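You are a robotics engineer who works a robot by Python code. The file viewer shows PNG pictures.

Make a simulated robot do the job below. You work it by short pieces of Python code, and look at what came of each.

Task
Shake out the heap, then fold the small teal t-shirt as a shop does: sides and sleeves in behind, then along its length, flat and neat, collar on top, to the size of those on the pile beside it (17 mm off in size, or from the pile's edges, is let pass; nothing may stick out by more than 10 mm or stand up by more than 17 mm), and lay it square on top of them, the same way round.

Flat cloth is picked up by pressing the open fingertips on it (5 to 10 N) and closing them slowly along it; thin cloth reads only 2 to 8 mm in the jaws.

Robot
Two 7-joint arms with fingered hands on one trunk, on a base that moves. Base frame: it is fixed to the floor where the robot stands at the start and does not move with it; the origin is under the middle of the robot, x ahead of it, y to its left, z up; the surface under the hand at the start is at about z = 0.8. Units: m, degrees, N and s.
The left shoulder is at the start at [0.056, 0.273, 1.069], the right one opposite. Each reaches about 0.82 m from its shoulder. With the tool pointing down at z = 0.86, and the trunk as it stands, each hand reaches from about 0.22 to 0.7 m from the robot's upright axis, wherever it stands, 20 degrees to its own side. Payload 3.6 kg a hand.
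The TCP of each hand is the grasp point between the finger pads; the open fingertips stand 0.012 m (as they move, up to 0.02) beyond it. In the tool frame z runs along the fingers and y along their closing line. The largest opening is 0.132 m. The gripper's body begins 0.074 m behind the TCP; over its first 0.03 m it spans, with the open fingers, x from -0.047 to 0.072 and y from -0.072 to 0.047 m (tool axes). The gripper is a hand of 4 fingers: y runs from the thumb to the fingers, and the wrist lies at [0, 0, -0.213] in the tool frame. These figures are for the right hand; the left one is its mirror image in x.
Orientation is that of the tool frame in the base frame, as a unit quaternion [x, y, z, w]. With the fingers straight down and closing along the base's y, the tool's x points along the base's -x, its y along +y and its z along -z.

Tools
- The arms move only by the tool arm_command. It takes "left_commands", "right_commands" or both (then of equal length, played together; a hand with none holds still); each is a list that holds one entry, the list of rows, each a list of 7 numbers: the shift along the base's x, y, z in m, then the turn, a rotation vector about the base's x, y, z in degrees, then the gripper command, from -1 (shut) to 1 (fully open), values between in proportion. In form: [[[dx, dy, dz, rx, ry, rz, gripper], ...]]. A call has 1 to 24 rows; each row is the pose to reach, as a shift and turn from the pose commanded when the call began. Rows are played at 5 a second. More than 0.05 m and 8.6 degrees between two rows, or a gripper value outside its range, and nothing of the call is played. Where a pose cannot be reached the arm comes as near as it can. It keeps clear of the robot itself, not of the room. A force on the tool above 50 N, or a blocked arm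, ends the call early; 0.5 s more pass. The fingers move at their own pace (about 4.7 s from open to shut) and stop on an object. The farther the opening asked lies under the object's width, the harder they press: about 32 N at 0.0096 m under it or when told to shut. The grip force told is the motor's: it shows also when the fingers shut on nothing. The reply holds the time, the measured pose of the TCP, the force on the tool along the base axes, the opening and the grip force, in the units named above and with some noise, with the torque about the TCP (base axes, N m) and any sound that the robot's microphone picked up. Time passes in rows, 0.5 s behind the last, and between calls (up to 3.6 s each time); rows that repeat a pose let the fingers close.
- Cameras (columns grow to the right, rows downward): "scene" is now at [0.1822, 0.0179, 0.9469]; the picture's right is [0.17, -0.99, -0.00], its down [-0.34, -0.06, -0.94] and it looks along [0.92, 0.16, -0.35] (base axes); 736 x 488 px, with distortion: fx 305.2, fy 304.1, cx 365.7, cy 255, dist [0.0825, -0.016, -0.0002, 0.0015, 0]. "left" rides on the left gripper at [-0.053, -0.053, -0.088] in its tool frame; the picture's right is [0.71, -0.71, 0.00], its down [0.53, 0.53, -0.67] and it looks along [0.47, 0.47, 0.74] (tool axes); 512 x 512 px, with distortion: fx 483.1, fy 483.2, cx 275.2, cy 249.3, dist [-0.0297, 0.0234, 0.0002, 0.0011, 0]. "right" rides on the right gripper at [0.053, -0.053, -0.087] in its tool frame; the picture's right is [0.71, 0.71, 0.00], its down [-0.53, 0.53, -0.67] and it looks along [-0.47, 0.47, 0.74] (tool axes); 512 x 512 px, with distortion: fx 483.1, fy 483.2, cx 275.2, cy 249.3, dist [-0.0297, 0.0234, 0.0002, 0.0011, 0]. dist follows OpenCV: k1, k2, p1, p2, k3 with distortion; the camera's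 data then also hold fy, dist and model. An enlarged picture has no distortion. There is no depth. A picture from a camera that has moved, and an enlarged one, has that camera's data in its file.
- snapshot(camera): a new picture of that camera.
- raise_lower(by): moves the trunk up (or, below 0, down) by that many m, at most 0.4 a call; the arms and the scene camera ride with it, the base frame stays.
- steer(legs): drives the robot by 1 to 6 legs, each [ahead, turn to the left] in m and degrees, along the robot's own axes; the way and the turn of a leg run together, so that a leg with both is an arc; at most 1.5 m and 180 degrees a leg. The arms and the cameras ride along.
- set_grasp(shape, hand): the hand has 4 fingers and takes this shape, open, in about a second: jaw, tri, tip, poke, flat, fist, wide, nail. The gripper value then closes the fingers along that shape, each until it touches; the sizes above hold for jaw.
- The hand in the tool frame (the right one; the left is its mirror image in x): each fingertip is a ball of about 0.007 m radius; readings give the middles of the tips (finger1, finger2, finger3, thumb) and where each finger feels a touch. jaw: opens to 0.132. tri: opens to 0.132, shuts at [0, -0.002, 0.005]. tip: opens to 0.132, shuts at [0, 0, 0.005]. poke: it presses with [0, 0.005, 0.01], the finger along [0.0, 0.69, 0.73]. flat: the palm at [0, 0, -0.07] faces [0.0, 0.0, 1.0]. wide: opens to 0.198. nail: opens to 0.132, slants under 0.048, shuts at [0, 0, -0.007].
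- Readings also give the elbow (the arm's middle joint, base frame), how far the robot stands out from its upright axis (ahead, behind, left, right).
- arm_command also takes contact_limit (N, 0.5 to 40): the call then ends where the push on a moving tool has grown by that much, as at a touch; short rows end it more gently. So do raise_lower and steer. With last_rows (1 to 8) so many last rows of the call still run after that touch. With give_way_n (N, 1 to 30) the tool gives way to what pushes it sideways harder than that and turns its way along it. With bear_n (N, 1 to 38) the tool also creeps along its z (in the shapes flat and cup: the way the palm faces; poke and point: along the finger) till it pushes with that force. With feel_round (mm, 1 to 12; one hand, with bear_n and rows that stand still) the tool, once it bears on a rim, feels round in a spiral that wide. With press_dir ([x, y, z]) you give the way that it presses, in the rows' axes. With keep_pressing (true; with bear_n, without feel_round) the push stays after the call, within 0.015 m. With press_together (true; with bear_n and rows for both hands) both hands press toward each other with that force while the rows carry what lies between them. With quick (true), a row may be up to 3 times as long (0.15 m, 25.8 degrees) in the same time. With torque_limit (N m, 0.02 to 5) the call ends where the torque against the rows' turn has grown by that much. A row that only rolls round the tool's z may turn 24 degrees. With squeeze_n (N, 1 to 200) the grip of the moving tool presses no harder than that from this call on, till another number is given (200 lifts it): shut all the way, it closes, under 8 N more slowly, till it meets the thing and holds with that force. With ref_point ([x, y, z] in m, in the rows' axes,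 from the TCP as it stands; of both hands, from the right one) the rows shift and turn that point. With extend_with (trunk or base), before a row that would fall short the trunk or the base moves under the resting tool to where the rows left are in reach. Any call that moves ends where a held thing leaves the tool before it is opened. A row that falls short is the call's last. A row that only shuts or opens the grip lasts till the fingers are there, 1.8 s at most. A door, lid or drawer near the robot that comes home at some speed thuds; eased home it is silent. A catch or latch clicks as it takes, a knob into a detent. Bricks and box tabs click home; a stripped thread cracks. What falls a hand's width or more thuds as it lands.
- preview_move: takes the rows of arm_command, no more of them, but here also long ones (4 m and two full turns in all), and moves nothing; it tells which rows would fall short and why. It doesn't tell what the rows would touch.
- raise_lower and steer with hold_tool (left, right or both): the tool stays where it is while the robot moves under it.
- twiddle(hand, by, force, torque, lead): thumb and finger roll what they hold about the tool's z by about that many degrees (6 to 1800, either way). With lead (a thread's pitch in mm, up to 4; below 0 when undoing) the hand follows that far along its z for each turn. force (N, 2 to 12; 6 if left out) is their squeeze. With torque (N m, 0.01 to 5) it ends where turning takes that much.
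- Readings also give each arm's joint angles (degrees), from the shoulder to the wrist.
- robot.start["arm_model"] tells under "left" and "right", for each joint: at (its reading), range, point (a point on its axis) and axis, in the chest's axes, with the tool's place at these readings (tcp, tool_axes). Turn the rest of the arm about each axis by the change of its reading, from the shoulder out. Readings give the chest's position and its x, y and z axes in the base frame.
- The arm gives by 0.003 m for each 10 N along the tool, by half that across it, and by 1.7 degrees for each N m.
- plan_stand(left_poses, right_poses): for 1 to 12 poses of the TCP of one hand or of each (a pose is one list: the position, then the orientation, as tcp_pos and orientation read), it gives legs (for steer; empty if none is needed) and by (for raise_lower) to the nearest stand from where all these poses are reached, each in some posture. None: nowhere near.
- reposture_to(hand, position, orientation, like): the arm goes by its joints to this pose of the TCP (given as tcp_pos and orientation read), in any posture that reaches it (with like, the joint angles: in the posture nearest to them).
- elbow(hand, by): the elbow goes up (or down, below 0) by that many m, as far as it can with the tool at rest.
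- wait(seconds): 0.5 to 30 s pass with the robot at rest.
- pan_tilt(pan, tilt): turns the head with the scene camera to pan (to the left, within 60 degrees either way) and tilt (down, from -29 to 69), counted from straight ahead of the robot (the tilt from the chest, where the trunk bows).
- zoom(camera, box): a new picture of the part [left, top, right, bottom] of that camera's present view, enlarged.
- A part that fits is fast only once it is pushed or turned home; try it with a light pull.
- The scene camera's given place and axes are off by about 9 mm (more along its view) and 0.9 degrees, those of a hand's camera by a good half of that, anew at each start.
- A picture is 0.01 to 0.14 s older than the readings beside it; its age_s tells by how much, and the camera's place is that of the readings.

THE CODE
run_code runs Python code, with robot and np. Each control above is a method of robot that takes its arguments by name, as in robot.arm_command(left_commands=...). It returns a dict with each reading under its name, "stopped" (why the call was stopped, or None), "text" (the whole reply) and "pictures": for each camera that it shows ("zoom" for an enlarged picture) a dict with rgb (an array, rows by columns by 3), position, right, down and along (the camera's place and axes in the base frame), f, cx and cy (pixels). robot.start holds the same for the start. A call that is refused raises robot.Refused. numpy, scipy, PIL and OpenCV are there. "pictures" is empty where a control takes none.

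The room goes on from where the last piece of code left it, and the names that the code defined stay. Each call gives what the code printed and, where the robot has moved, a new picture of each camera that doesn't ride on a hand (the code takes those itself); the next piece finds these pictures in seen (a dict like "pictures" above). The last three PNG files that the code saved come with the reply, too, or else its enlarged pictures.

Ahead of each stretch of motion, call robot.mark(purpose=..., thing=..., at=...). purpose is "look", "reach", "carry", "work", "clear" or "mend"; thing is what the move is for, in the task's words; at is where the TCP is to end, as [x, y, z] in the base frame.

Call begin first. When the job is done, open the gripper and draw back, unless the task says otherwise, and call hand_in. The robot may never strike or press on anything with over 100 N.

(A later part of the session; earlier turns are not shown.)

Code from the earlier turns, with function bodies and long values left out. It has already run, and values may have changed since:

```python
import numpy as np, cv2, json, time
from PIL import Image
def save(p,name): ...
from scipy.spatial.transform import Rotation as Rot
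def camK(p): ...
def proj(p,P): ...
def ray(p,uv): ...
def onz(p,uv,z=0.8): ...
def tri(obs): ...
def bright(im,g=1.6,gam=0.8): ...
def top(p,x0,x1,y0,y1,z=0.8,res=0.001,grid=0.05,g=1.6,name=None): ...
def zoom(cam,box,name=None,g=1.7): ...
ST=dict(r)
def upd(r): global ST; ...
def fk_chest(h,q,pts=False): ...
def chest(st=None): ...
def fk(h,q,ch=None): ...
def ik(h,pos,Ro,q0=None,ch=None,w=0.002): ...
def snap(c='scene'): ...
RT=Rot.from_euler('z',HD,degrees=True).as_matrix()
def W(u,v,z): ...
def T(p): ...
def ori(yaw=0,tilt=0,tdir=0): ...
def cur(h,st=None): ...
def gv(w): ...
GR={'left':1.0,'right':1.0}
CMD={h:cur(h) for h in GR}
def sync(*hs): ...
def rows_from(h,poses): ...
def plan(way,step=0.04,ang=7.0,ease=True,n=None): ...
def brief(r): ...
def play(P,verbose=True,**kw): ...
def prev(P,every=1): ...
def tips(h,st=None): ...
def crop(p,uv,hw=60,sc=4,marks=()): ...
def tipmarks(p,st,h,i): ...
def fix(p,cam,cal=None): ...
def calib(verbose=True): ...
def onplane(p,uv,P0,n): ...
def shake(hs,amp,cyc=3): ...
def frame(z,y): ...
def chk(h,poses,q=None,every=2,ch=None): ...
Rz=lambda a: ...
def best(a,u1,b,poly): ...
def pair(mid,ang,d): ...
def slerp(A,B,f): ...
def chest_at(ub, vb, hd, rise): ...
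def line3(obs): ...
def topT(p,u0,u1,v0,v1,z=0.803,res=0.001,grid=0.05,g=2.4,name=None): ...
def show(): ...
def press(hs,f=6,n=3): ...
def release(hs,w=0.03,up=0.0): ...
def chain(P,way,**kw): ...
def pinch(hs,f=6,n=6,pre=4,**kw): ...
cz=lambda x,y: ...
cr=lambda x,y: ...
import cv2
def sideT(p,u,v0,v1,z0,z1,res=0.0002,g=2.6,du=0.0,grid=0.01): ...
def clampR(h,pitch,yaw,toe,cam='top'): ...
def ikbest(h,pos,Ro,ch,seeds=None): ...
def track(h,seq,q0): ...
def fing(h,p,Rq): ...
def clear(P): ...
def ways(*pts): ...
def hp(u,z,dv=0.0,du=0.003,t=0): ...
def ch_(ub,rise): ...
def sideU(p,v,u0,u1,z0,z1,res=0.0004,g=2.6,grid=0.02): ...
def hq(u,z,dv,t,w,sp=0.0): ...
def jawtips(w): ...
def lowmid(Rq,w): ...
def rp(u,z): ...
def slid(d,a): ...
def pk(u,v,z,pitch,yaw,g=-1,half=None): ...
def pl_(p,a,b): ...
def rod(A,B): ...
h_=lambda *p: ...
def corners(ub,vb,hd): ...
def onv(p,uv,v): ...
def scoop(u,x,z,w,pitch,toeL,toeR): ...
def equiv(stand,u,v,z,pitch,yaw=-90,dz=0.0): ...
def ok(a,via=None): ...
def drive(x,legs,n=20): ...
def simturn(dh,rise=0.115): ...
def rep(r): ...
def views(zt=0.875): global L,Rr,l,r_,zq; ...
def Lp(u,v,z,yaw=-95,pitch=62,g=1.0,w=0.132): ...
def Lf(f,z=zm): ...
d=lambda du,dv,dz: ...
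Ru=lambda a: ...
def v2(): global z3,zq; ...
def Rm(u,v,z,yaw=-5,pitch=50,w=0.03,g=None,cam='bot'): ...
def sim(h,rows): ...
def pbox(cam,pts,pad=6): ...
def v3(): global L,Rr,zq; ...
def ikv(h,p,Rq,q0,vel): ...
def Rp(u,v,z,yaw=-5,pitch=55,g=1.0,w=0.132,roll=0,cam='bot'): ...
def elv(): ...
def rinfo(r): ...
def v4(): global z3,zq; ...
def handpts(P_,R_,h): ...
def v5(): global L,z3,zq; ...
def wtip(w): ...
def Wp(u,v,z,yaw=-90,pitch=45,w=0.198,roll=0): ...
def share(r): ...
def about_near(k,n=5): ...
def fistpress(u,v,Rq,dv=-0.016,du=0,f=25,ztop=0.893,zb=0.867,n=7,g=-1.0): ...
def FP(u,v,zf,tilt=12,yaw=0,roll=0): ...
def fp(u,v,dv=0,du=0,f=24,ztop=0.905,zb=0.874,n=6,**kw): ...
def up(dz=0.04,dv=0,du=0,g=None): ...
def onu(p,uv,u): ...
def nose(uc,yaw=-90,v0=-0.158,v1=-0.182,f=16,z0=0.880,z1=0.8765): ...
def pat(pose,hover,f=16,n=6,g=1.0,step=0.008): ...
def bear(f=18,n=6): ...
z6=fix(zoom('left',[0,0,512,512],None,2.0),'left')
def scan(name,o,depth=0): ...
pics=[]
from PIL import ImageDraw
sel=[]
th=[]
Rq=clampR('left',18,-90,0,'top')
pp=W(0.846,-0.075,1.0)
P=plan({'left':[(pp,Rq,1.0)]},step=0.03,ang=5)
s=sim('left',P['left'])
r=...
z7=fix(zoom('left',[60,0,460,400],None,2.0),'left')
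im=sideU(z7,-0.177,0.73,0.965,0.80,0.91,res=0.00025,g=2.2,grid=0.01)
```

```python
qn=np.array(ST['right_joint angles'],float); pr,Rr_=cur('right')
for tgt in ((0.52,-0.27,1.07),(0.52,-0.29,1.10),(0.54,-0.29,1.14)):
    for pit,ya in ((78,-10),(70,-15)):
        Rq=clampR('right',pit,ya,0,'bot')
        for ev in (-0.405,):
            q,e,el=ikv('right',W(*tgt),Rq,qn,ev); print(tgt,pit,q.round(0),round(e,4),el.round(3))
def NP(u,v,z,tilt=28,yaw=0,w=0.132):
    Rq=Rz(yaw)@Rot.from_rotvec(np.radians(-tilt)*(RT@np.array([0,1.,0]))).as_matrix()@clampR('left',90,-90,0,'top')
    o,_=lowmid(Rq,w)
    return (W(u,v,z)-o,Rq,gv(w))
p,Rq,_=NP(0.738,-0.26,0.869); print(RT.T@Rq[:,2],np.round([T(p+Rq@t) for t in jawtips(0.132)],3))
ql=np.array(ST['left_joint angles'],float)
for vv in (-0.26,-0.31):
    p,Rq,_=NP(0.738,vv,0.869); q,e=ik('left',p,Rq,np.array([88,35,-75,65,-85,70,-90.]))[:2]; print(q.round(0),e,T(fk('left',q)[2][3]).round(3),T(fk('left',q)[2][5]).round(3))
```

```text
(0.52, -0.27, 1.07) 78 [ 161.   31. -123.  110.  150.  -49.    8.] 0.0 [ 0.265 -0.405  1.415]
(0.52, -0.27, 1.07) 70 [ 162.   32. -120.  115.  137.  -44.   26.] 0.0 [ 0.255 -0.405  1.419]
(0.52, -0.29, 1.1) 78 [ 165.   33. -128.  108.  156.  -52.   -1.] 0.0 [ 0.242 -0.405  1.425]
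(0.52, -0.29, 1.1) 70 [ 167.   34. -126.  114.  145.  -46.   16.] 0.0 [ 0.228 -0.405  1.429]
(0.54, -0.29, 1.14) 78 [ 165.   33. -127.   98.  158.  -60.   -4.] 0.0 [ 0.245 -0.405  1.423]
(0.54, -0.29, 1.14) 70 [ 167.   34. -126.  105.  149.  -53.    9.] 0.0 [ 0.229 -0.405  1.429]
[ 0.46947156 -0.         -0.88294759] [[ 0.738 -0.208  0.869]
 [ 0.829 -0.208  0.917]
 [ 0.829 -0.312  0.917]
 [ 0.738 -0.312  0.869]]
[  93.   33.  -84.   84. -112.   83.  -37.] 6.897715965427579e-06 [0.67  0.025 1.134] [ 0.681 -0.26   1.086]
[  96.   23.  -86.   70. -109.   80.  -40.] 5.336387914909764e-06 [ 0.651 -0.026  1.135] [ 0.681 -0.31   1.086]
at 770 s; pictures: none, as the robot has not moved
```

```python
Rq=clampR('right',76,-8,0,'bot'); pr2=W(0.545,-0.262,1.04)
qg,e,el=ikv('right',pr2,Rq,qn,-0.400); print(qg.round(0),e,el)
print([T(fk('right',qn+(qg-qn)*f)[2][3]).round(3) for f in (0.25,0.5,0.75)])
robot.mark(purpose='clear',thing='room for the left hand at the near edge of the teal t-shirt',at=[float(x) for x in pr2])
r=robot.reposture_to(hand='right',position=[float(x) for x in pr2],orientation=[float(x) for x in Rot.from_matrix(Rq).as_quat()],like=[float(x) for x in qg]); upd(r); rinfo(r); rep(r)
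CMD['right']=(pr2,Rq)
r=robot.set_grasp(shape='jaw',hand='left'); upd(r); GR['left']=1.0
P=plan({'left':[(W(0.81,-0.17,1.0),Rot.from_rotvec(np.radians(-10)*(RT@np.array([0,1.,0]))).as_matrix()@clampR('left',62,-90,0,'top'),1.0),NP(0.735,-0.262,0.92,20),NP(0.733,-0.262,0.885,20)]},step=0.03,ang=6)
P2=chain(P,{'left':[NP(0.735,-0.262,0.869,20),NP(0.755,-0.262,0.869,20),NP(0.735,-0.262,0.869,20),NP(0.735,-0.312,0.869,20),NP(0.755,-0.312,0.869,20)]})
r=prev(P2)
```

```text
[ 156.   27. -122.  108.  144.  -44.   11.] 1.3965878633686087e-08 [ 0.29532191 -0.4000001   1.39897652]
[array([ 0.355, -0.412,  1.352]), array([ 0.337, -0.408,  1.369]), array([ 0.317, -0.404,  1.385])]
tip [ 0.5039 -0.2039  1.0231] F [0.0, 0.5, -0.5] elbow v -0.415 q [153.1, 29.3, -117.9, 107.8, 138.3, -47.1, 15.5] [] None
base [np.float64(0.208), np.float64(-0.117), -24.5] L [ 0.8463 -0.075   1.0005] R [ 0.5455 -0.2615  1.0403] elbow [ 0.302 -0.415  1.393] [153.1, 29.3, -117.9, 107.8, 138.3, -47.1, 15.5] q4L 84.8 None []
every row is in reach
left fingertips at the last pose, as now bent (base frame): [[0.893, -0.251, 0.905], [0.879, -0.147, 0.905], [0.782, -0.16, 0.869], [0.796, -0.264, 0.869]]
at 773 s; pictures: scene
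```

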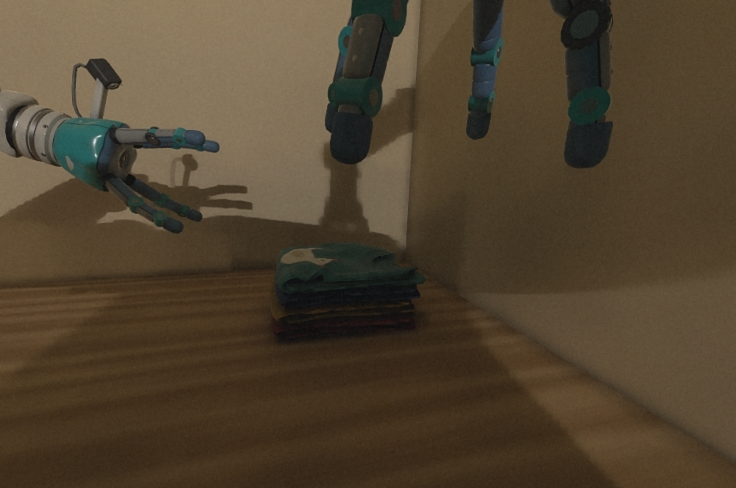

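```python
v5()
```

```text
at 773 s; pictures: a.png, b.png, c.png
```

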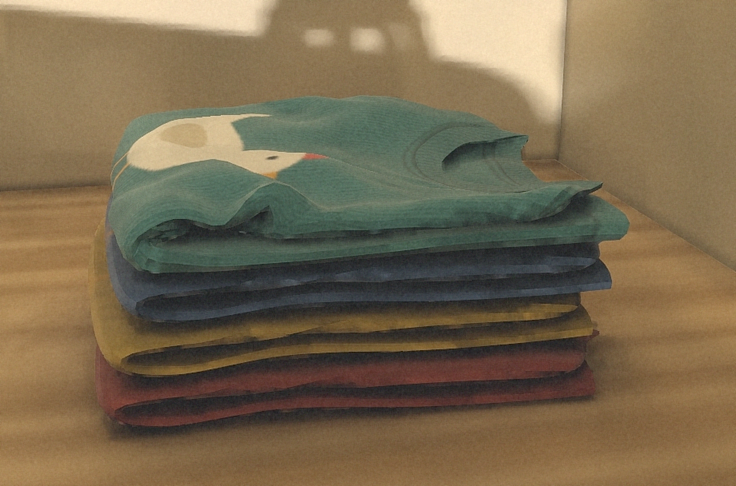

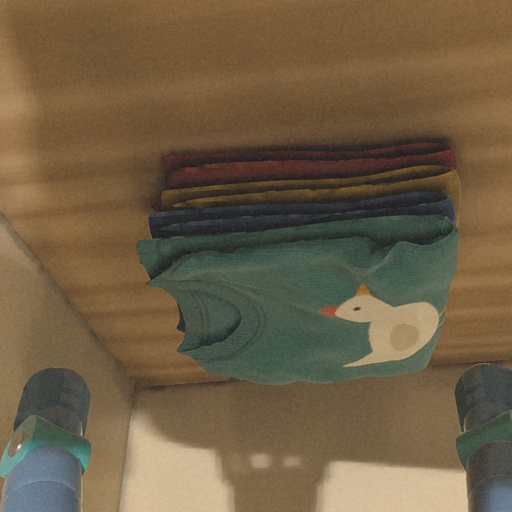

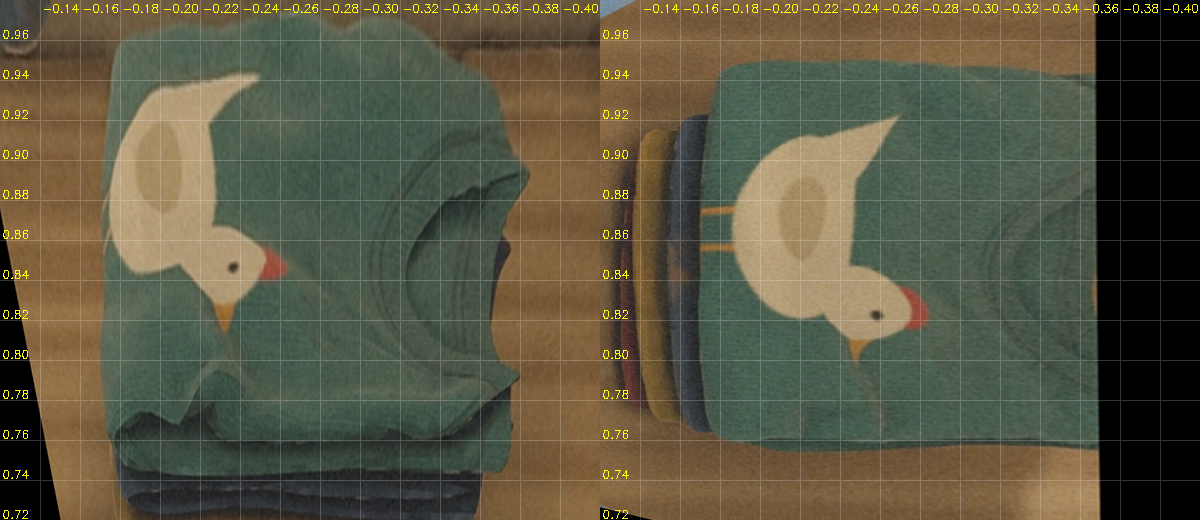

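```python
print(len(P['left']), T(P['left'][-1][0]), T(CMD['left'][0]))
tgt=NP(0.733,-0.262,0.885,20)
print(T(tgt[0]))
robot.mark(purpose='work',thing='teal t-shirt: tuck its near edge in flush with the pile',at=[float(x) for x in NP(0.755,-0.262,0.869,20)[0]])
r=play(P)
print(np.round([T(t) for t in tips('left')],4))
zq=fix(zoom('scene',[215,195,475,365],'a.png',1.6),'scene')
z3=fix(zoom('right',[60,30,470,440],'b.png',1.7),'right')
L=fix(snap('left'),'left'); Image.fromarray(bright(L['rgb'],1.7)).save('c.png')
```

```text
15 [ 0.7797957  -0.262       0.90735313] [ 0.846 -0.075  1.   ]
[ 0.7797957  -0.262       0.90735313]
t=776.7 stopped=None
 left T=[ 0.7802 -0.2617  0.9077] F=[0.2, 0.6, 0.1] w=0.1319 gf=0.1 q=[89.8, 32.0, -75.0, 78.6, -108.3, 87.4, -45.3] elbowT=[0.67 0.03 1.12]
 right T=[ 0.5453 -0.2616  1.0399] F=[-0.1, 0.3, -0.6] w=0.1319 gf=0.1 q=[153.1, 29.3, -117.9, 107.9, 138.3, -47.1, 15.5] elbowT=[ 0.3  -0.42  1.39]
 > left joints allow a turn about the tool's z of: [130.0, -240.0]
 chest [ 0.219 -0.125  1.094]
[[ 0.8306 -0.3126  0.9209]
 [ 0.8307 -0.21    0.9207]
 [ 0.7334 -0.2096  0.8847]
 [ 0.7327 -0.3131  0.8857]]
at 777 s; pictures: scene, a.png, b.png, c.png
```

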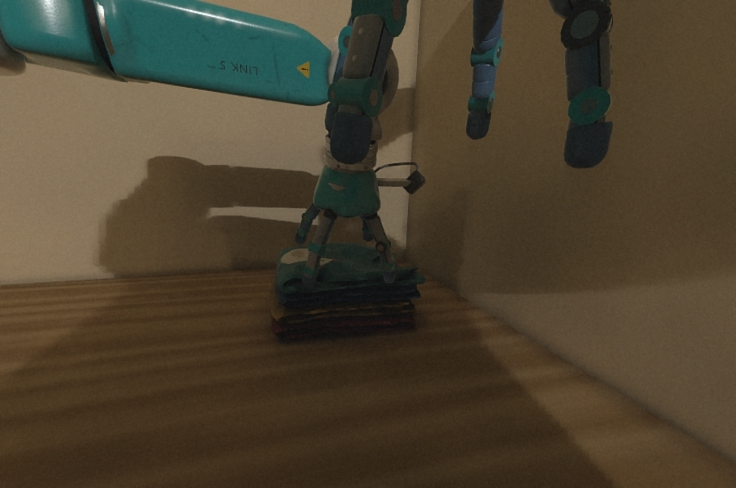

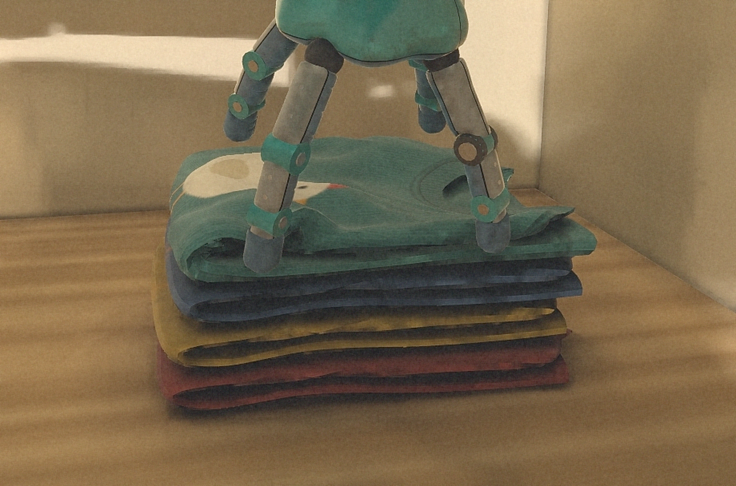

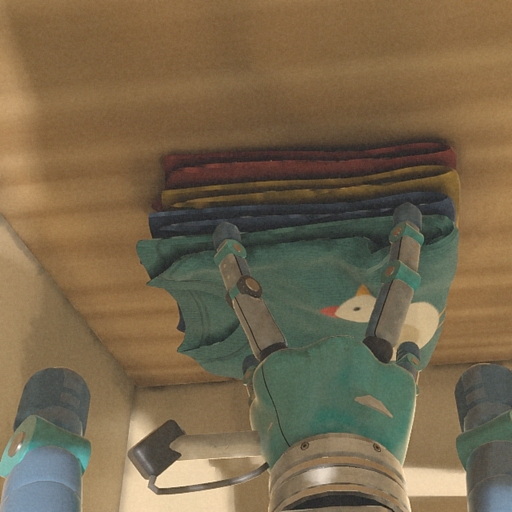

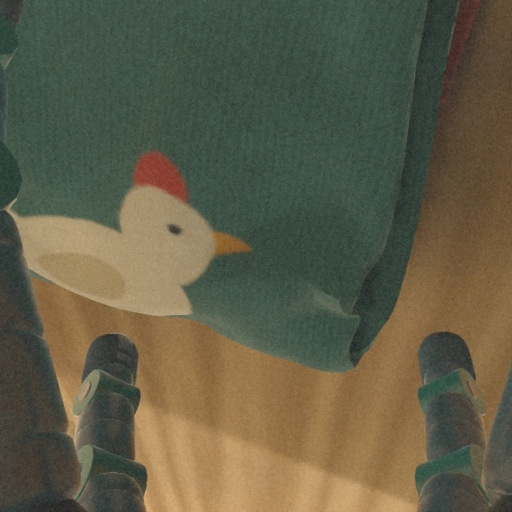

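```python
r=play(plan({'left':[NP(0.735,-0.262,0.869,20)]},step=0.008),verbose=False); share(r)
print(np.round([T(t) for t in tips('left')],4))
zq=fix(zoom('scene',[255,255,435,345],'a.png',1.8),'scene')
z3=fix(zoom('right',[150,130,450,330],'b.png',1.7),'right')
L=fix(snap('left'),'left'); Image.fromarray(bright(L['rgb'],1.7)).save('c.png')
for t in tips('left')[2:]:
    print(proj(zq,t[None]),proj(z3,t[None]),proj(L,t[None]))
```

```text
F [-0.4  0.2  0.3] M [-0.02 -0.04  0.  ] centre of push u 0.921 tips [ 0.8327 -0.2103  0.9042] [ 0.7353 -0.21    0.8682] []
[[ 0.8326 -0.313   0.9044]
 [ 0.8327 -0.2103  0.9042]
 [ 0.7353 -0.21    0.8682]
 [ 0.7347 -0.3134  0.8692]]
[[222.29556141 237.87667603]] [[391.59221415 184.83865083]] [[438.5763147  356.51171024]]
[[547.37743451 208.37905326]] [[153.67890073 207.86797418]] [[578.5594019    3.40540783]]
at 778 s; pictures: scene, a.png, b.png, c.png
```

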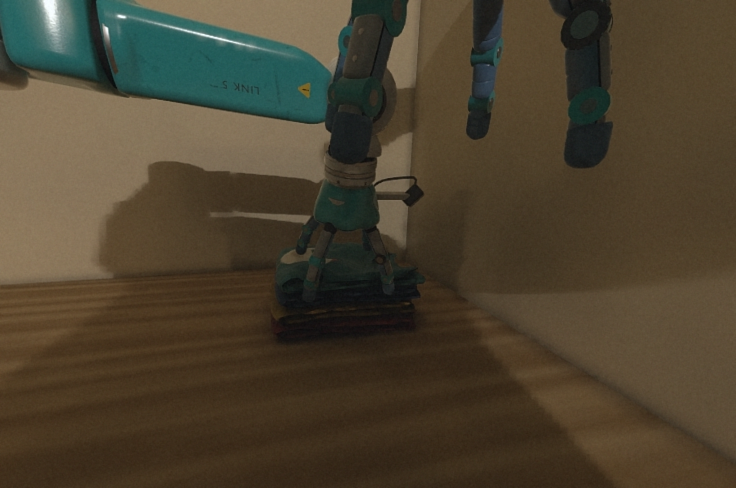

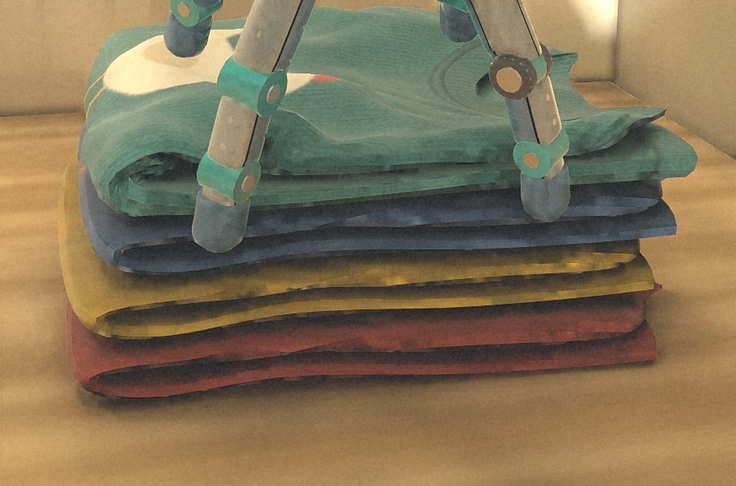

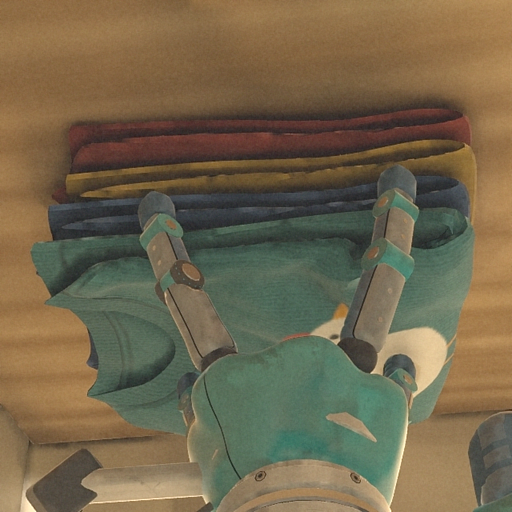

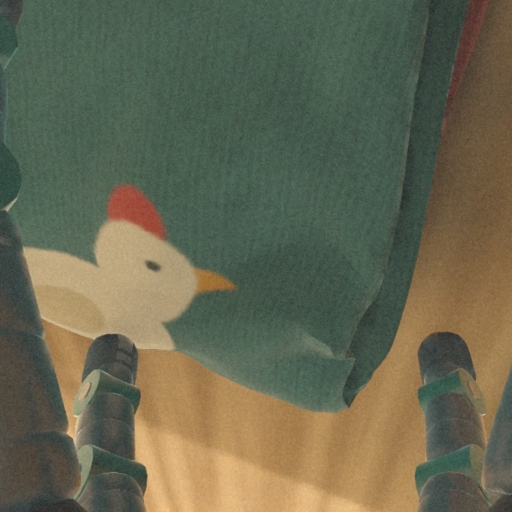

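```python
def cross_uz(pa,uva,pb,uvb):
    ca,va=ray(pa,np.array([uva],float)); cb,vb=ray(pb,np.array([uvb],float))
    ca,cb=T(ca),T(cb); va=va[0]@RT; vb=vb[0]@RT
    A=np.array([[va[0],-vb[0]],[va[2],-vb[2]]]); s=np.linalg.solve(A,(cb-ca)[[0,2]])
    return np.round(ca+va*s[0],4),np.round(cb+vb*s[1],4)
print('tip1',cross_uz(zq,(220,227),z3,(397,183)))
print('tip2',cross_uz(zq,(546,198),z3,(157,208)))
print('edge lower v-.23',cross_uz(zq,(270,205),z3,(350,217)))
print('edge lower v-.30',cross_uz(zq,(500,189),z3,(195,229)))
print('edge lower v-.36',cross_uz(zq,(640,180),z3,(80,238)))
print('blue top edge v-.25',cross_uz(zq,(340,217),z3,(300,213)))
print('blue lower edge v-.25',cross_uz(zq,(340,240),z3,(300,192)))
print('top half edge v-.26',cross_uz(zq,(370,168),z3,(280,243)))
Image.fromarray(cv2.resize(bright(zq['rgb'],2.0)[100:300,80:400],None,fx=3,fy=3,interpolation=cv2.INTER_CUBIC)).save('a.png')
Image.fromarray(cv2.resize(bright(z3['rgb'],2.0)[150:300,220:500],None,fx=3,fy=3,interpolation=cv2.INTER_CUBIC)).save('b.png')
```

```text
tip1 (array([ 0.7265, -0.2085,  0.8752]), array([ 0.7265, -0.2091,  0.8752]))
tip2 (array([ 0.7277, -0.3101,  0.8755]), array([ 0.7277, -0.3104,  0.8755]))
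edge lower v-.23 (array([ 0.7497, -0.2264,  0.8722]), array([ 0.7497, -0.228 ,  0.8722]))
edge lower v-.30 (array([ 0.7486, -0.3019,  0.8719]), array([ 0.7486, -0.2971,  0.8719]))
edge lower v-.36 (array([ 0.7483, -0.3519,  0.8713]), array([ 0.7483, -0.3502,  0.8713]))
blue top edge v-.25 (array([ 0.752 , -0.2491,  0.8654]), array([ 0.752 , -0.2497,  0.8654]))
blue lower edge v-.25 (array([ 0.7421, -0.2472,  0.8615]), array([ 0.7421, -0.249 ,  0.8615]))
top half edge v-.26 (array([ 0.7525, -0.259 ,  0.881 ]), array([ 0.7525, -0.2596,  0.881 ]))
at 778 s; pictures: a.png, b.png
```

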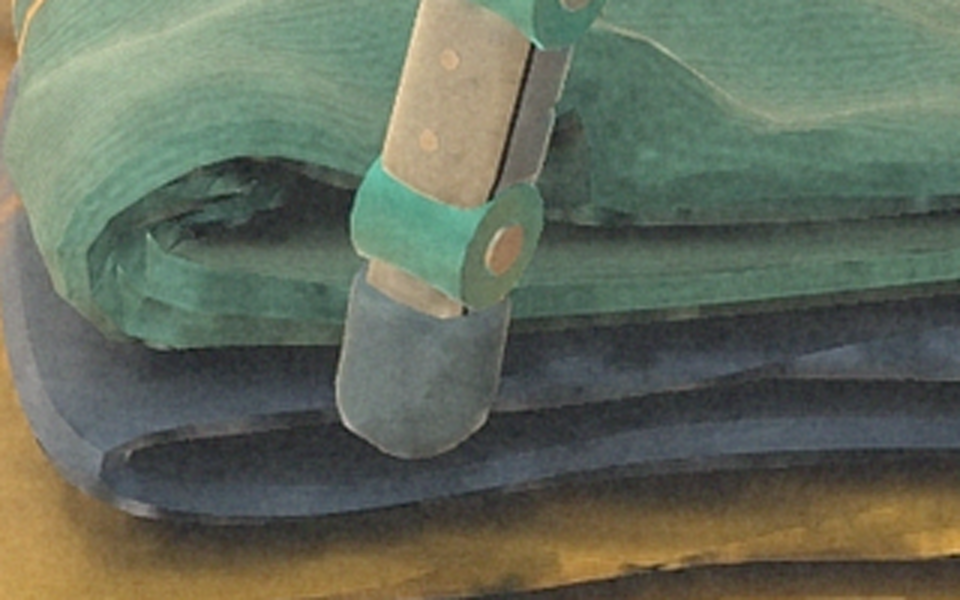

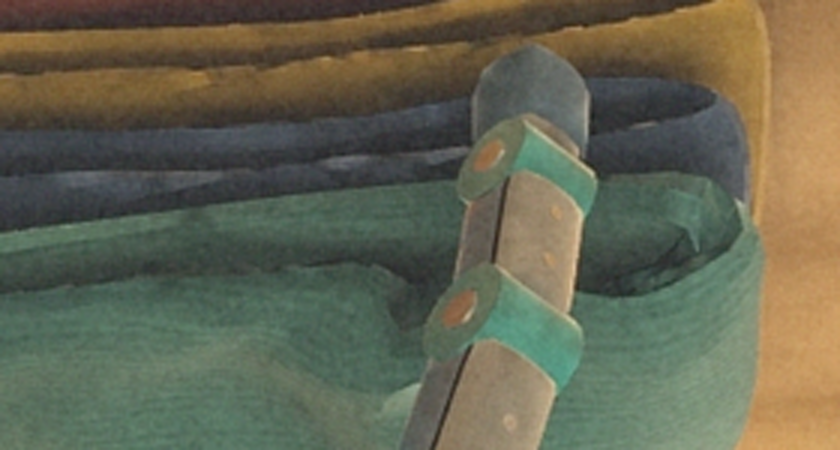

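```python
print(T(L['position']))
for uv in [(388,355),(405,290),(430,190),(447,90),(463,5)]:
    print('bottom',uv,[np.round(T(onz(L,np.array([uv],float),z)[0]),4) for z in (0.866,0.872)])
for uv in [(382,270),(402,190),(417,90),(428,5)]:
    print('top',uv,[np.round(T(onz(L,np.array([uv],float),z)[0]),4) for z in (0.875,0.88)])
print('tip',[np.round(T(onz(L,np.array([(443,356)],float),z)[0]),4) for z in (0.868,)])
# cross left cam with scene for the edge
def edge_pts(p,uvs): 
    c,v=ray(p,np.array(uvs,float)); return T(c),v@RT
print(cross_uz(zq,(270,205+10),L,(405,290)))
print(cross_uz(zq,(370,168+10),L,(402,190)))
```

```text
[ 0.75300611 -0.33666226  0.97172024]
bottom (388, 355) [array([ 0.7503, -0.2008,  0.866 ]), array([ 0.7505, -0.2085,  0.872 ])]
bottom (405, 290) [array([ 0.7504, -0.2328,  0.866 ]), array([ 0.7506, -0.2387,  0.872 ])]
bottom (430, 190) [array([ 0.7507, -0.2685,  0.866 ]), array([ 0.7509, -0.2724,  0.872 ])]
bottom (447, 90) [array([ 0.7525, -0.2939,  0.866 ]), array([ 0.7525, -0.2963,  0.872 ])]
bottom (463, 5) [array([ 0.7534, -0.3106,  0.866 ]), array([ 0.7534, -0.3121,  0.872 ])]
top (382, 270) [array([ 0.7577, -0.2468,  0.875 ]), array([ 0.7574, -0.2515,  0.88  ])]
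top (402, 190) [array([ 0.757 , -0.2728,  0.875 ]), array([ 0.7568, -0.2761,  0.88  ])]
top (417, 90) [array([ 0.7581, -0.2966,  0.875 ]), array([ 0.7579, -0.2987,  0.88  ])]
top (428, 5) [array([ 0.7592, -0.3123,  0.875 ]), array([ 0.7589, -0.3135,  0.88  ])]
tip [array([ 0.7341, -0.2106,  0.868 ])]
(array([ 0.7505, -0.2265,  0.8686]), array([ 0.7505, -0.2353,  0.8686]))
(array([ 0.7569, -0.26  ,  0.8761]), array([ 0.7569, -0.2736,  0.8761]))
at 778 s; pictures: none, as the robot has not moved
```

```python
r=play(plan({'left':[NP(0.754,-0.262,0.870,20)]},step=0.004),verbose=False,contact_limit=3); share(r); print(r['stopped'])
print(np.round([T(t) for t in tips('left')],4))
zq=fix(zoom('scene',[255,255,435,345],'a.png',1.8),'scene')
z3=fix(zoom('right',[150,130,450,330],'b.png',1.7),'right')
L=fix(snap('left'),'left'); Image.fromarray(bright(L['rgb'],1.7)).save('c.png')
```

```text
F [-0.4  0.2  0.1] M [-0.06 -0.   -0.01] centre of push u 0.868 tips [ 0.8518 -0.2102  0.9057] [ 0.7544 -0.2098  0.8697] []
None
[[ 0.8516 -0.3128  0.9059]
 [ 0.8518 -0.2102  0.9057]
 [ 0.7544 -0.2098  0.8697]
 [ 0.7537 -0.3133  0.8707]]
at 780 s; pictures: scene, a.png, b.png, c.png
```

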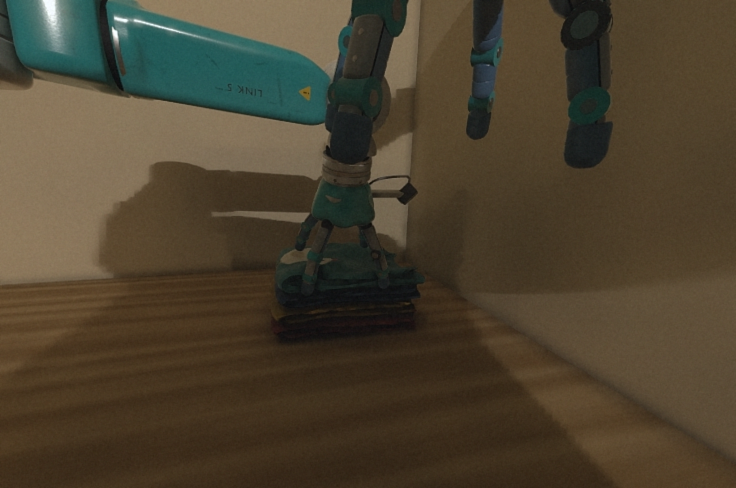

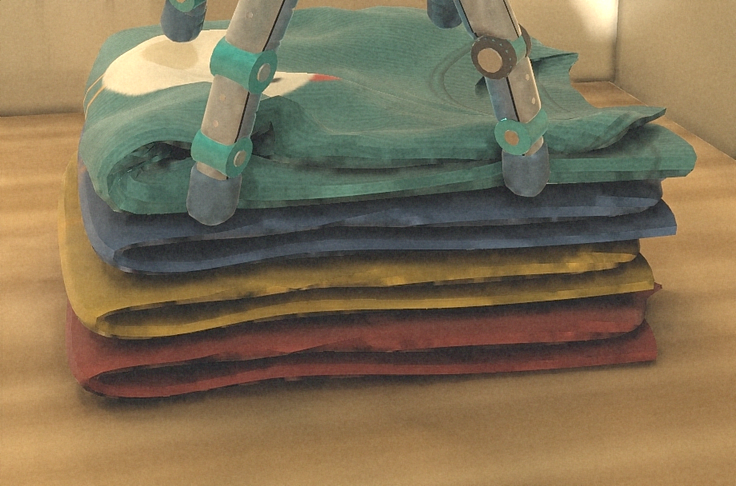

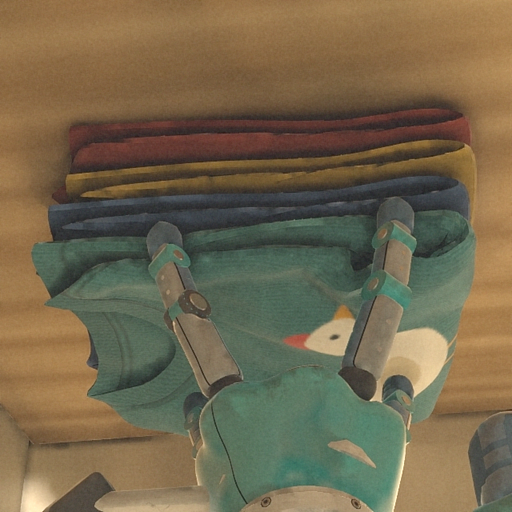

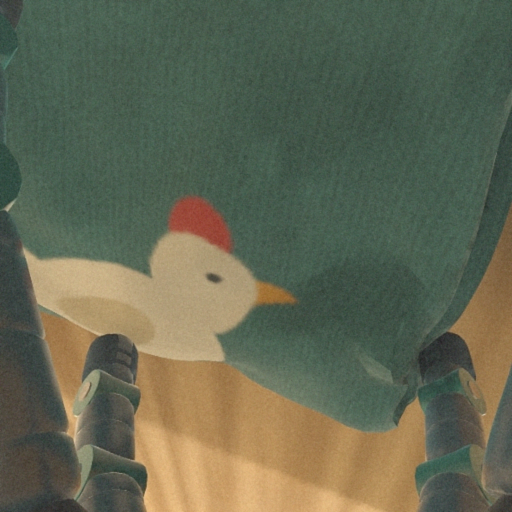

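```python
print(T(L['position']))
for uv in [(400,425),(412,400),(455,320),(480,275),(497,230),(511,190)]:
    print('bottom',uv,[np.round(T(onz(L,np.array([uv],float),z)[0]),4) for z in (0.868,0.872)])
for uv in [(462,275),(480,220),(497,160),(511,95)]:
    print('top',uv,[np.round(T(onz(L,np.array([uv],float),z)[0]),4) for z in (0.877,)])
topT(L,0.735,0.86,-0.33,-0.16,z=0.870,res=0.00025,grid=0.01,g=1.9,name='c.png');
```

```text
[ 0.77220743 -0.3363338   0.973119  ]
bottom (400, 425) [array([ 0.7584, -0.1612,  0.868 ]), array([ 0.7589, -0.1679,  0.872 ])]
bottom (412, 400) [array([ 0.7574, -0.1799,  0.868 ]), array([ 0.7579, -0.1859,  0.872 ])]
bottom (455, 320) [array([ 0.7536, -0.2261,  0.868 ]), array([ 0.7543, -0.2303,  0.872 ])]
bottom (480, 275) [array([ 0.7518, -0.2454,  0.868 ]), array([ 0.7526, -0.2489,  0.872 ])]
bottom (497, 230) [array([ 0.752, -0.261,  0.868]), array([ 0.7528, -0.2639,  0.872 ])]
bottom (511, 190) [array([ 0.7524, -0.2728,  0.868 ]), array([ 0.7531, -0.2752,  0.872 ])]
top (462, 275) [array([ 0.7575, -0.2519,  0.877 ])]
top (480, 220) [array([ 0.7579, -0.2692,  0.877 ])]
top (497, 160) [array([ 0.7587, -0.2846,  0.877 ])]
top (511, 95) [array([ 0.7602, -0.2983,  0.877 ])]
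at 780 s; pictures: c.png
```

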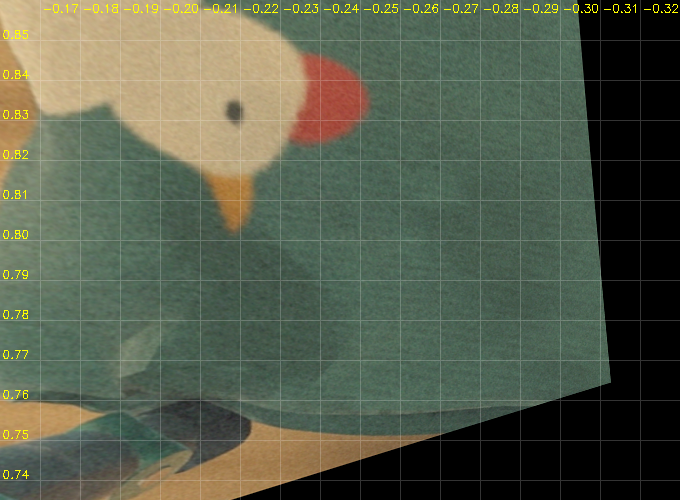

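```python
r=play(plan({'left':[NP(0.741,-0.266,0.870,20),NP(0.741,-0.286,0.870,20)]},step=0.008),verbose=False)
L0=fix(snap('left'),'left')
topT(L0,0.725,0.80,-0.35,-0.16,z=0.869,res=0.00025,grid=0.01,g=1.9,name='t.png'); A_=np.array(Image.open('t.png'))
r=play(plan({'left':[NP(0.755,-0.288,0.870,20)]},step=0.005),verbose=False,contact_limit=3); share(r); print(r['stopped'])
zq=fix(zoom('scene',[255,255,435,345],'a.png',1.8),'scene')
z3=fix(zoom('right',[150,130,450,330],'b.png',1.7),'right')
L=fix(snap('left'),'left')
topT(L,0.725,0.80,-0.35,-0.16,z=0.869,res=0.00025,grid=0.01,g=1.9,name='t.png'); B_=np.array(Image.open('t.png'))
import os; os.remove('t.png')
Image.fromarray(np.vstack([A_,B_])).save('c.png')
```

```text
F [0.  0.  0.2] M [-0.    0.04  0.  ] centre of push u 0.597 tips [ 0.8523 -0.2367  0.9062] [ 0.7548 -0.2363  0.8705] []
None
at 783 s; pictures: scene, a.png, b.png, c.png
```

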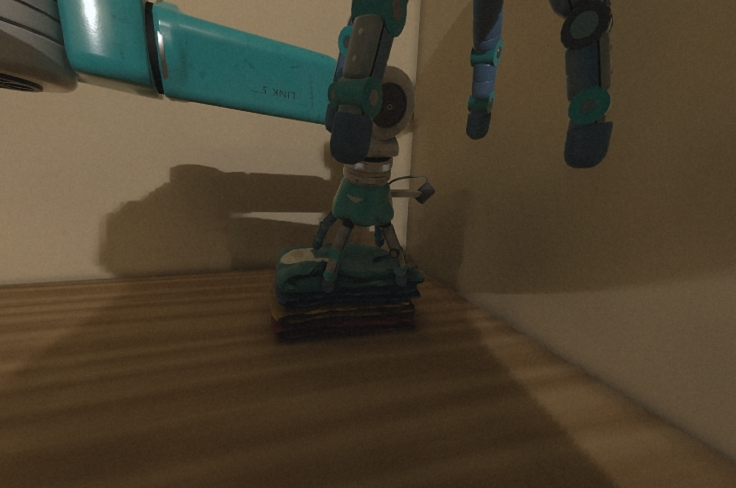

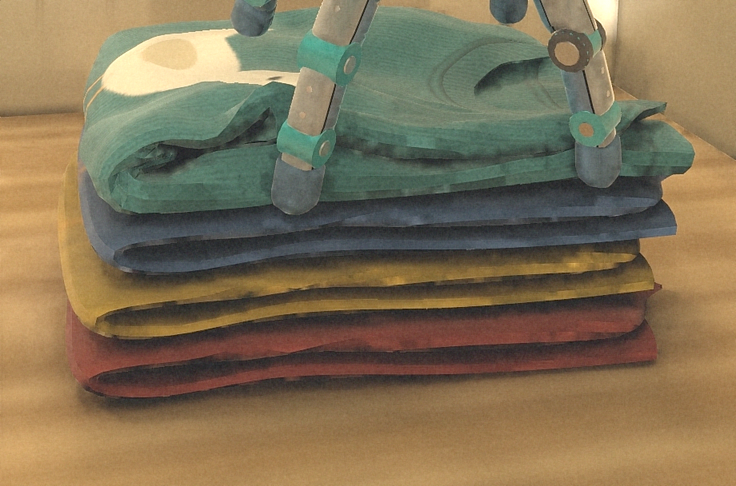

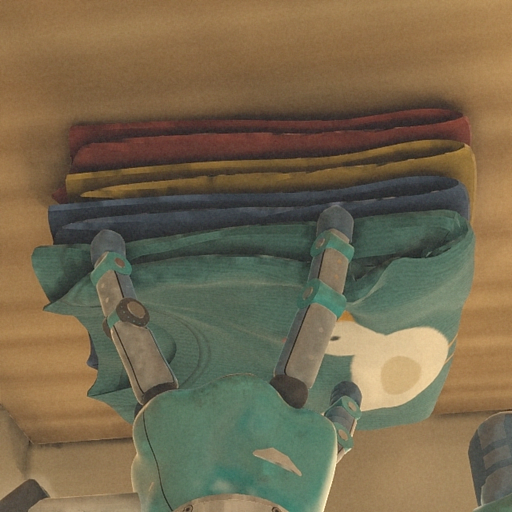

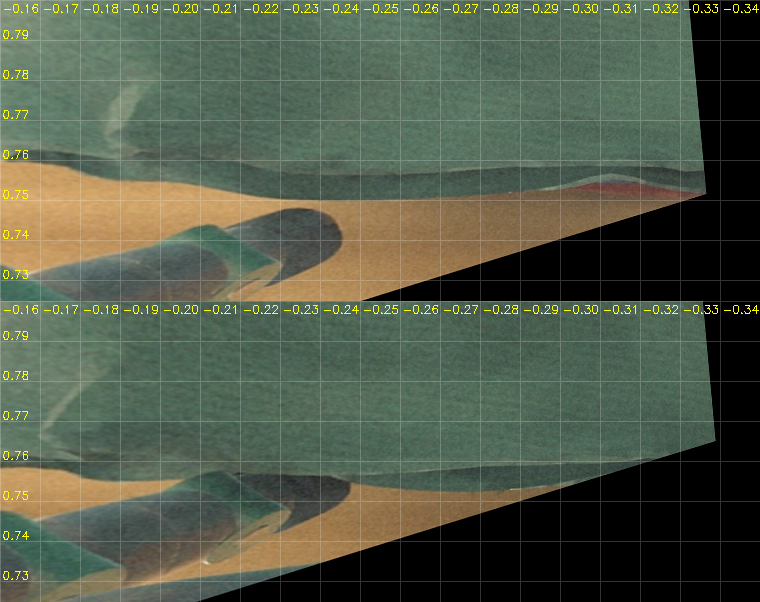

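```python
r=play(plan({'left':[NP(0.741,-0.292,0.870,20),NP(0.741,-0.315,0.870,20)]},step=0.008),verbose=False)
L0=fix(snap('left'),'left')
topT(L0,0.725,0.80,-0.38,-0.16,z=0.869,res=0.00025,grid=0.01,g=1.9,name='t.png'); A_=np.array(Image.open('t.png'))
zq=fix(zoom('scene',[255,255,435,345],'b.png',1.8),'scene')
r=play(plan({'left':[NP(0.754,-0.317,0.8695,20)]},step=0.005),verbose=False,contact_limit=3); share(r); print(r['stopped'])
zq=fix(zoom('scene',[255,255,435,345],'a.png',1.8),'scene')
L=fix(snap('left'),'left')
topT(L,0.725,0.80,-0.38,-0.16,z=0.869,res=0.00025,grid=0.01,g=1.9,name='t.png'); B_=np.array(Image.open('t.png'))
import os; os.remove('t.png')
Image.fromarray(np.vstack([A_,B_])).save('c.png')
```

```text
F [-0.2  0.5  0.2] M [-0.07 -0.01 -0.02] centre of push u 0.869 tips [ 0.8514 -0.2657  0.905 ] [ 0.7539 -0.2654  0.8692] []
None
at 787 s; pictures: scene, b.png, a.png, c.png
```

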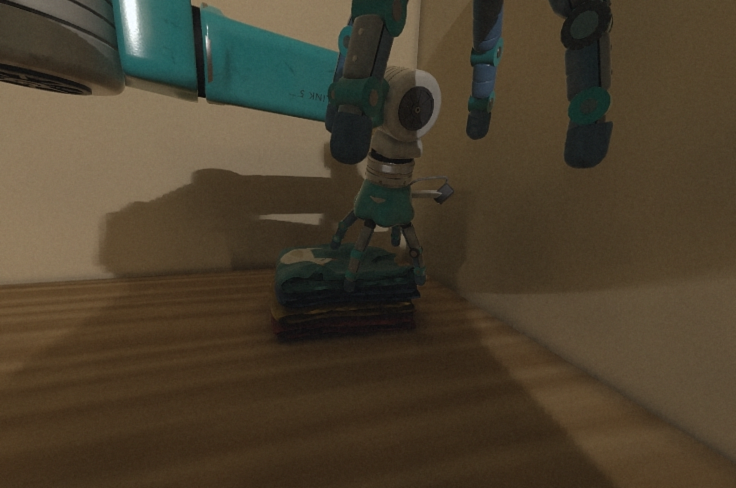

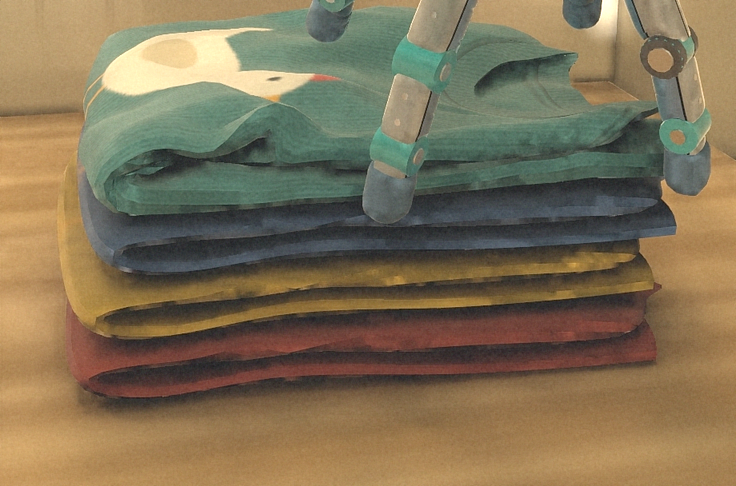

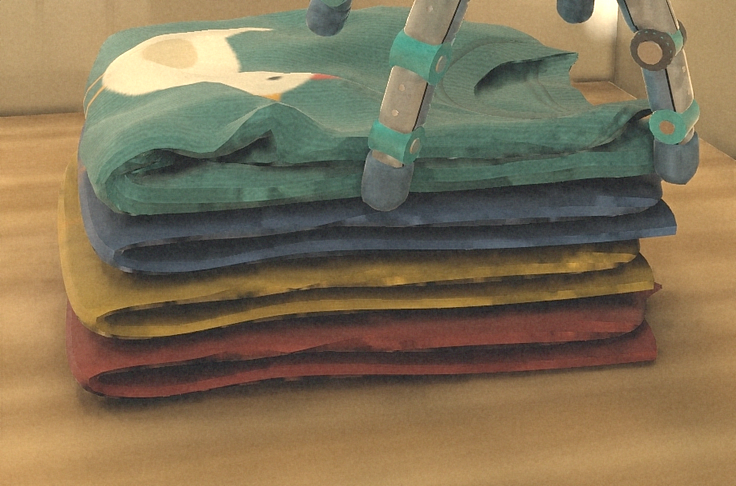

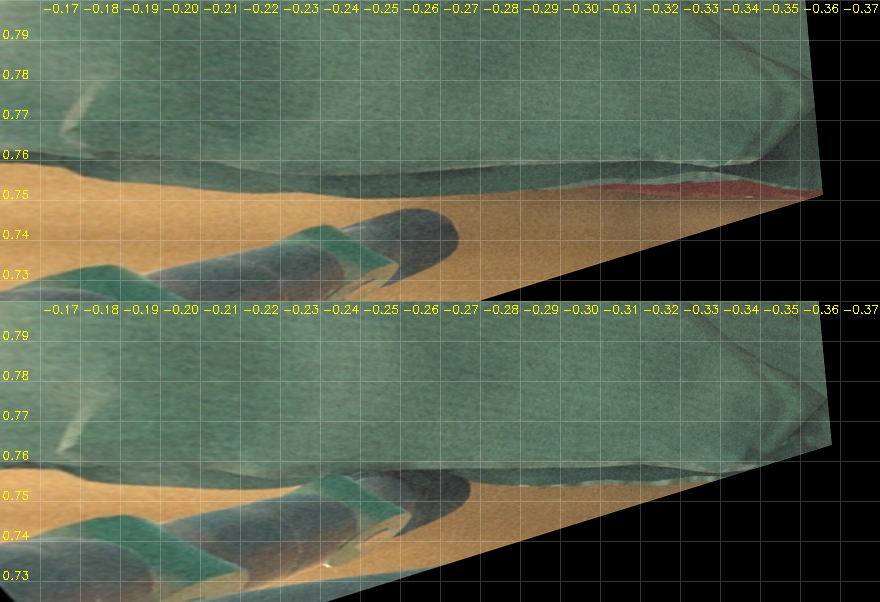

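```python
r=play(plan({'left':[NP(0.738,-0.317,0.870,20)]},step=0.008),verbose=False)
L0=fix(snap('left'),'left')
topT(L0,0.725,0.80,-0.39,-0.16,z=0.869,res=0.00025,grid=0.01,g=1.9,name='c.png')
zq=fix(zoom('scene',[255,255,435,345],'a.png',1.8),'scene')
z3=fix(zoom('right',[150,130,450,330],'b.png',1.7),'right')
```

```text
at 788 s; pictures: scene, c.png, a.png, b.png
```

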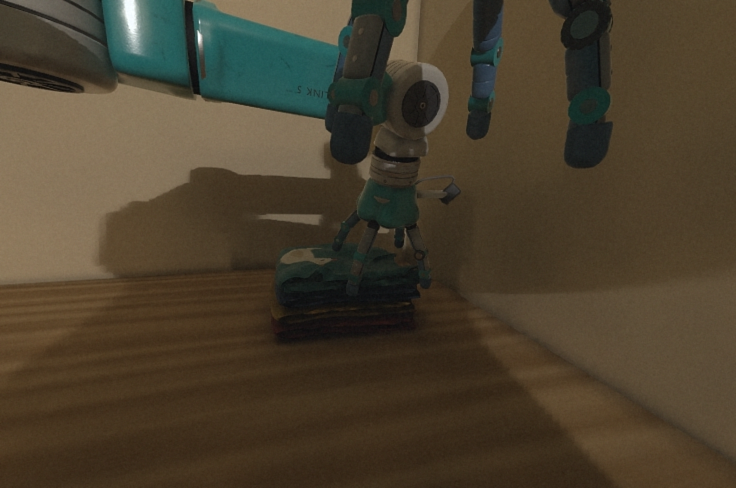

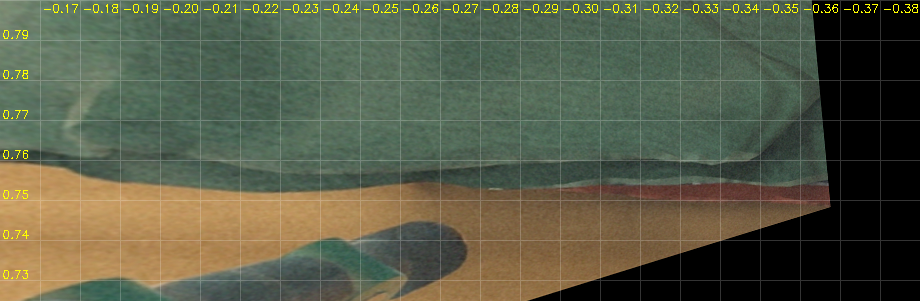

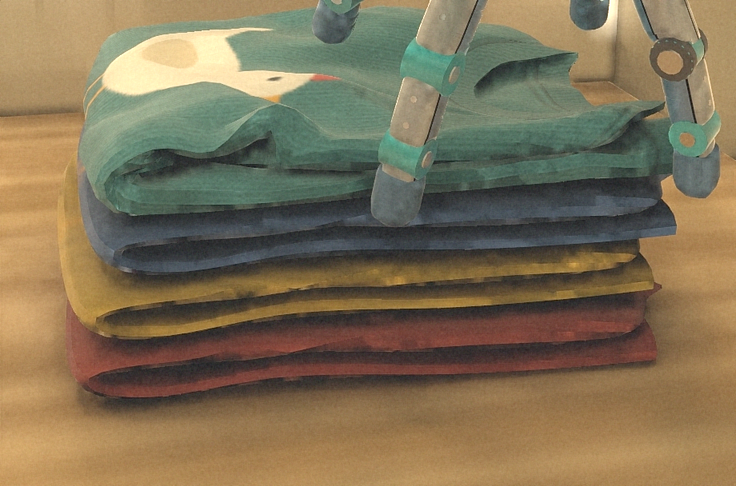

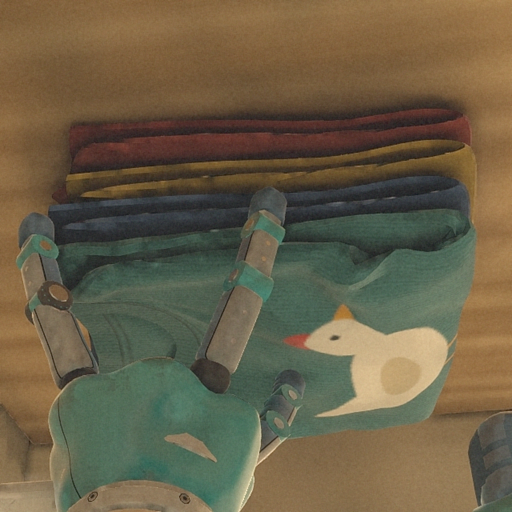

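```python
TIPS=np.array(ST['left_fingertips']); print(TIPS)
def FP(u,v,z,yaw=-85,pitch=35,roll=15):
    Rq=clampR('left',pitch,yaw,0,'top')
    ax=RT@Rz(yaw)@np.array([1.,0,0]); Rq=Rot.from_rotvec(np.radians(roll)*ax).as_matrix()@Rq
    o=TIPS@Rq.T; k=np.argmin(o[:,2])
    return (W(u,v,z)-o[k],Rq,1.0)
def info(p):
    print('TCP',np.round(T(p[0]),3),'tips',np.round([T(p[0]+p[1]@t) for t in TIPS],3).tolist())
    wr=T(p[0]+p[1]@np.array([0,0,-0.213])); print(' wrist',np.round(wr,3),round(np.linalg.norm(wr-np.array([0.3685,0.111,1.11])),3),'cam',np.round(T(p[0]+p[1]@np.array([-0.053,-0.053,-0.088])),3))
for roll in (15,-15):
    info(FP(0.965,-0.20,0.90,-85,35,roll))
```

```text
[[-0.0727  0.0005  0.0051]
 [-0.0003  0.0733  0.0048]
 [ 0.0735  0.0003  0.0053]
 [ 0.0007 -0.0732  0.0047]]
TCP [ 1.005 -0.222  0.958] tips [[1.048, -0.252, 1.009], [1.065, -0.191, 0.928], [0.965, -0.2, 0.9], [0.948, -0.261, 0.982]]
 wrist [ 0.959 -0.051  1.076] 0.613 cam [ 0.974 -0.196  1.066]
TCP [ 0.929 -0.229  0.957] tips [[0.992, -0.257, 0.981], [0.965, -0.2, 0.9], [0.865, -0.209, 0.926], [0.892, -0.266, 1.008]]
 wrist [ 0.945 -0.052  1.075] 0.6 cam [ 0.955 -0.197  1.065]
at 788 s; pictures: none, as the robot has not moved
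```

```python
hov=FP(0.962,-0.20,0.905,-76,35,-15); info(hov)
p,R_=CMD['left']
mid=FP(0.90,-0.20,0.94,-80,45,-5); info(mid)
P=plan({'left':[(p+d(0,0,0.025),R_,1.0),(p+d(0.01,0.02,0.06),R_,1.0),mid,hov]},step=0.03,ang=6)
print(len(P['left'])); prev(P)
for q in P['left']:
    tt=np.array([T(q[0]+q[1]@t) for t in TIPS]); k=np.argmin(tt[:,2]); print(np.round(tt[k],3),end=' ')
for vv in (-0.24,-0.28,-0.32): info(FP(0.945,vv,0.872,-60,35,-15))
```

```text
TCP [ 0.931 -0.234  0.962] tips [[0.997, -0.252, 0.986], [0.962, -0.2, 0.905], [0.865, -0.224, 0.931], [0.9, -0.276, 1.013]]
 wrist [ 0.919 -0.057  1.08 ] 0.577 cam [ 0.952 -0.199  1.07 ]
TCP [ 0.858 -0.241  0.984] tips [[0.919, -0.271, 1.012], [0.9, -0.2, 0.94], [0.798, -0.218, 0.948], [0.817, -0.289, 1.022]]
 wrist [ 0.845 -0.09   1.134] 0.518 cam [ 0.866 -0.23   1.099]
15
every row is in reach
left fingertips at the last pose, as now bent (base frame): [[1.022, -0.121, 0.987], [0.979, -0.075, 0.905], [0.887, -0.111, 0.932], [0.929, -0.158, 1.014]]
[ 0.738 -0.265  0.884] [ 0.742 -0.256  0.909] [ 0.749 -0.244  0.93 ] [ 0.755 -0.241  0.931] [ 0.76  -0.237  0.932] [ 0.766 -0.234  0.933] [ 0.772 -0.231  0.935] [ 0.777 -0.228  0.937] [ 0.783 -0.225  0.939] [ 0.788 -0.223  0.942] [ 0.896 -0.202  0.942] [ 0.904 -0.2    0.937] [ 0.928 -0.2    0.924] [ 0.951 -0.2    0.911] [ 0.962 -0.2    0.905] TCP [ 0.924 -0.282  0.929] tips [[0.993, -0.28, 0.953], [0.945, -0.24, 0.872], [0.858, -0.29, 0.898], [0.906, -0.33, 0.98]]
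 wrist [ 0.865 -0.115  1.047] 0.549 cam [ 0.935 -0.242  1.037]
TCP [ 0.924 -0.322  0.929] tips [[0.993, -0.32, 0.953], [0.945, -0.28, 0.872], [0.858, -0.33, 0.898], [0.906, -0.37, 0.98]]
 wrist [ 0.865 -0.155  1.047] 0.566 cam [ 0.935 -0.282  1.037]
TCP [ 0.924 -0.362  0.929] tips [[0.993, -0.36, 0.953], [0.945, -0.32, 0.872], [0.858, -0.37, 0.898], [0.906, -0.41, 0.98]]
 wrist [ 0.865 -0.195  1.047] 0.586 cam [ 0.935 -0.322  1.037]
at 788 s; pictures: scene
```

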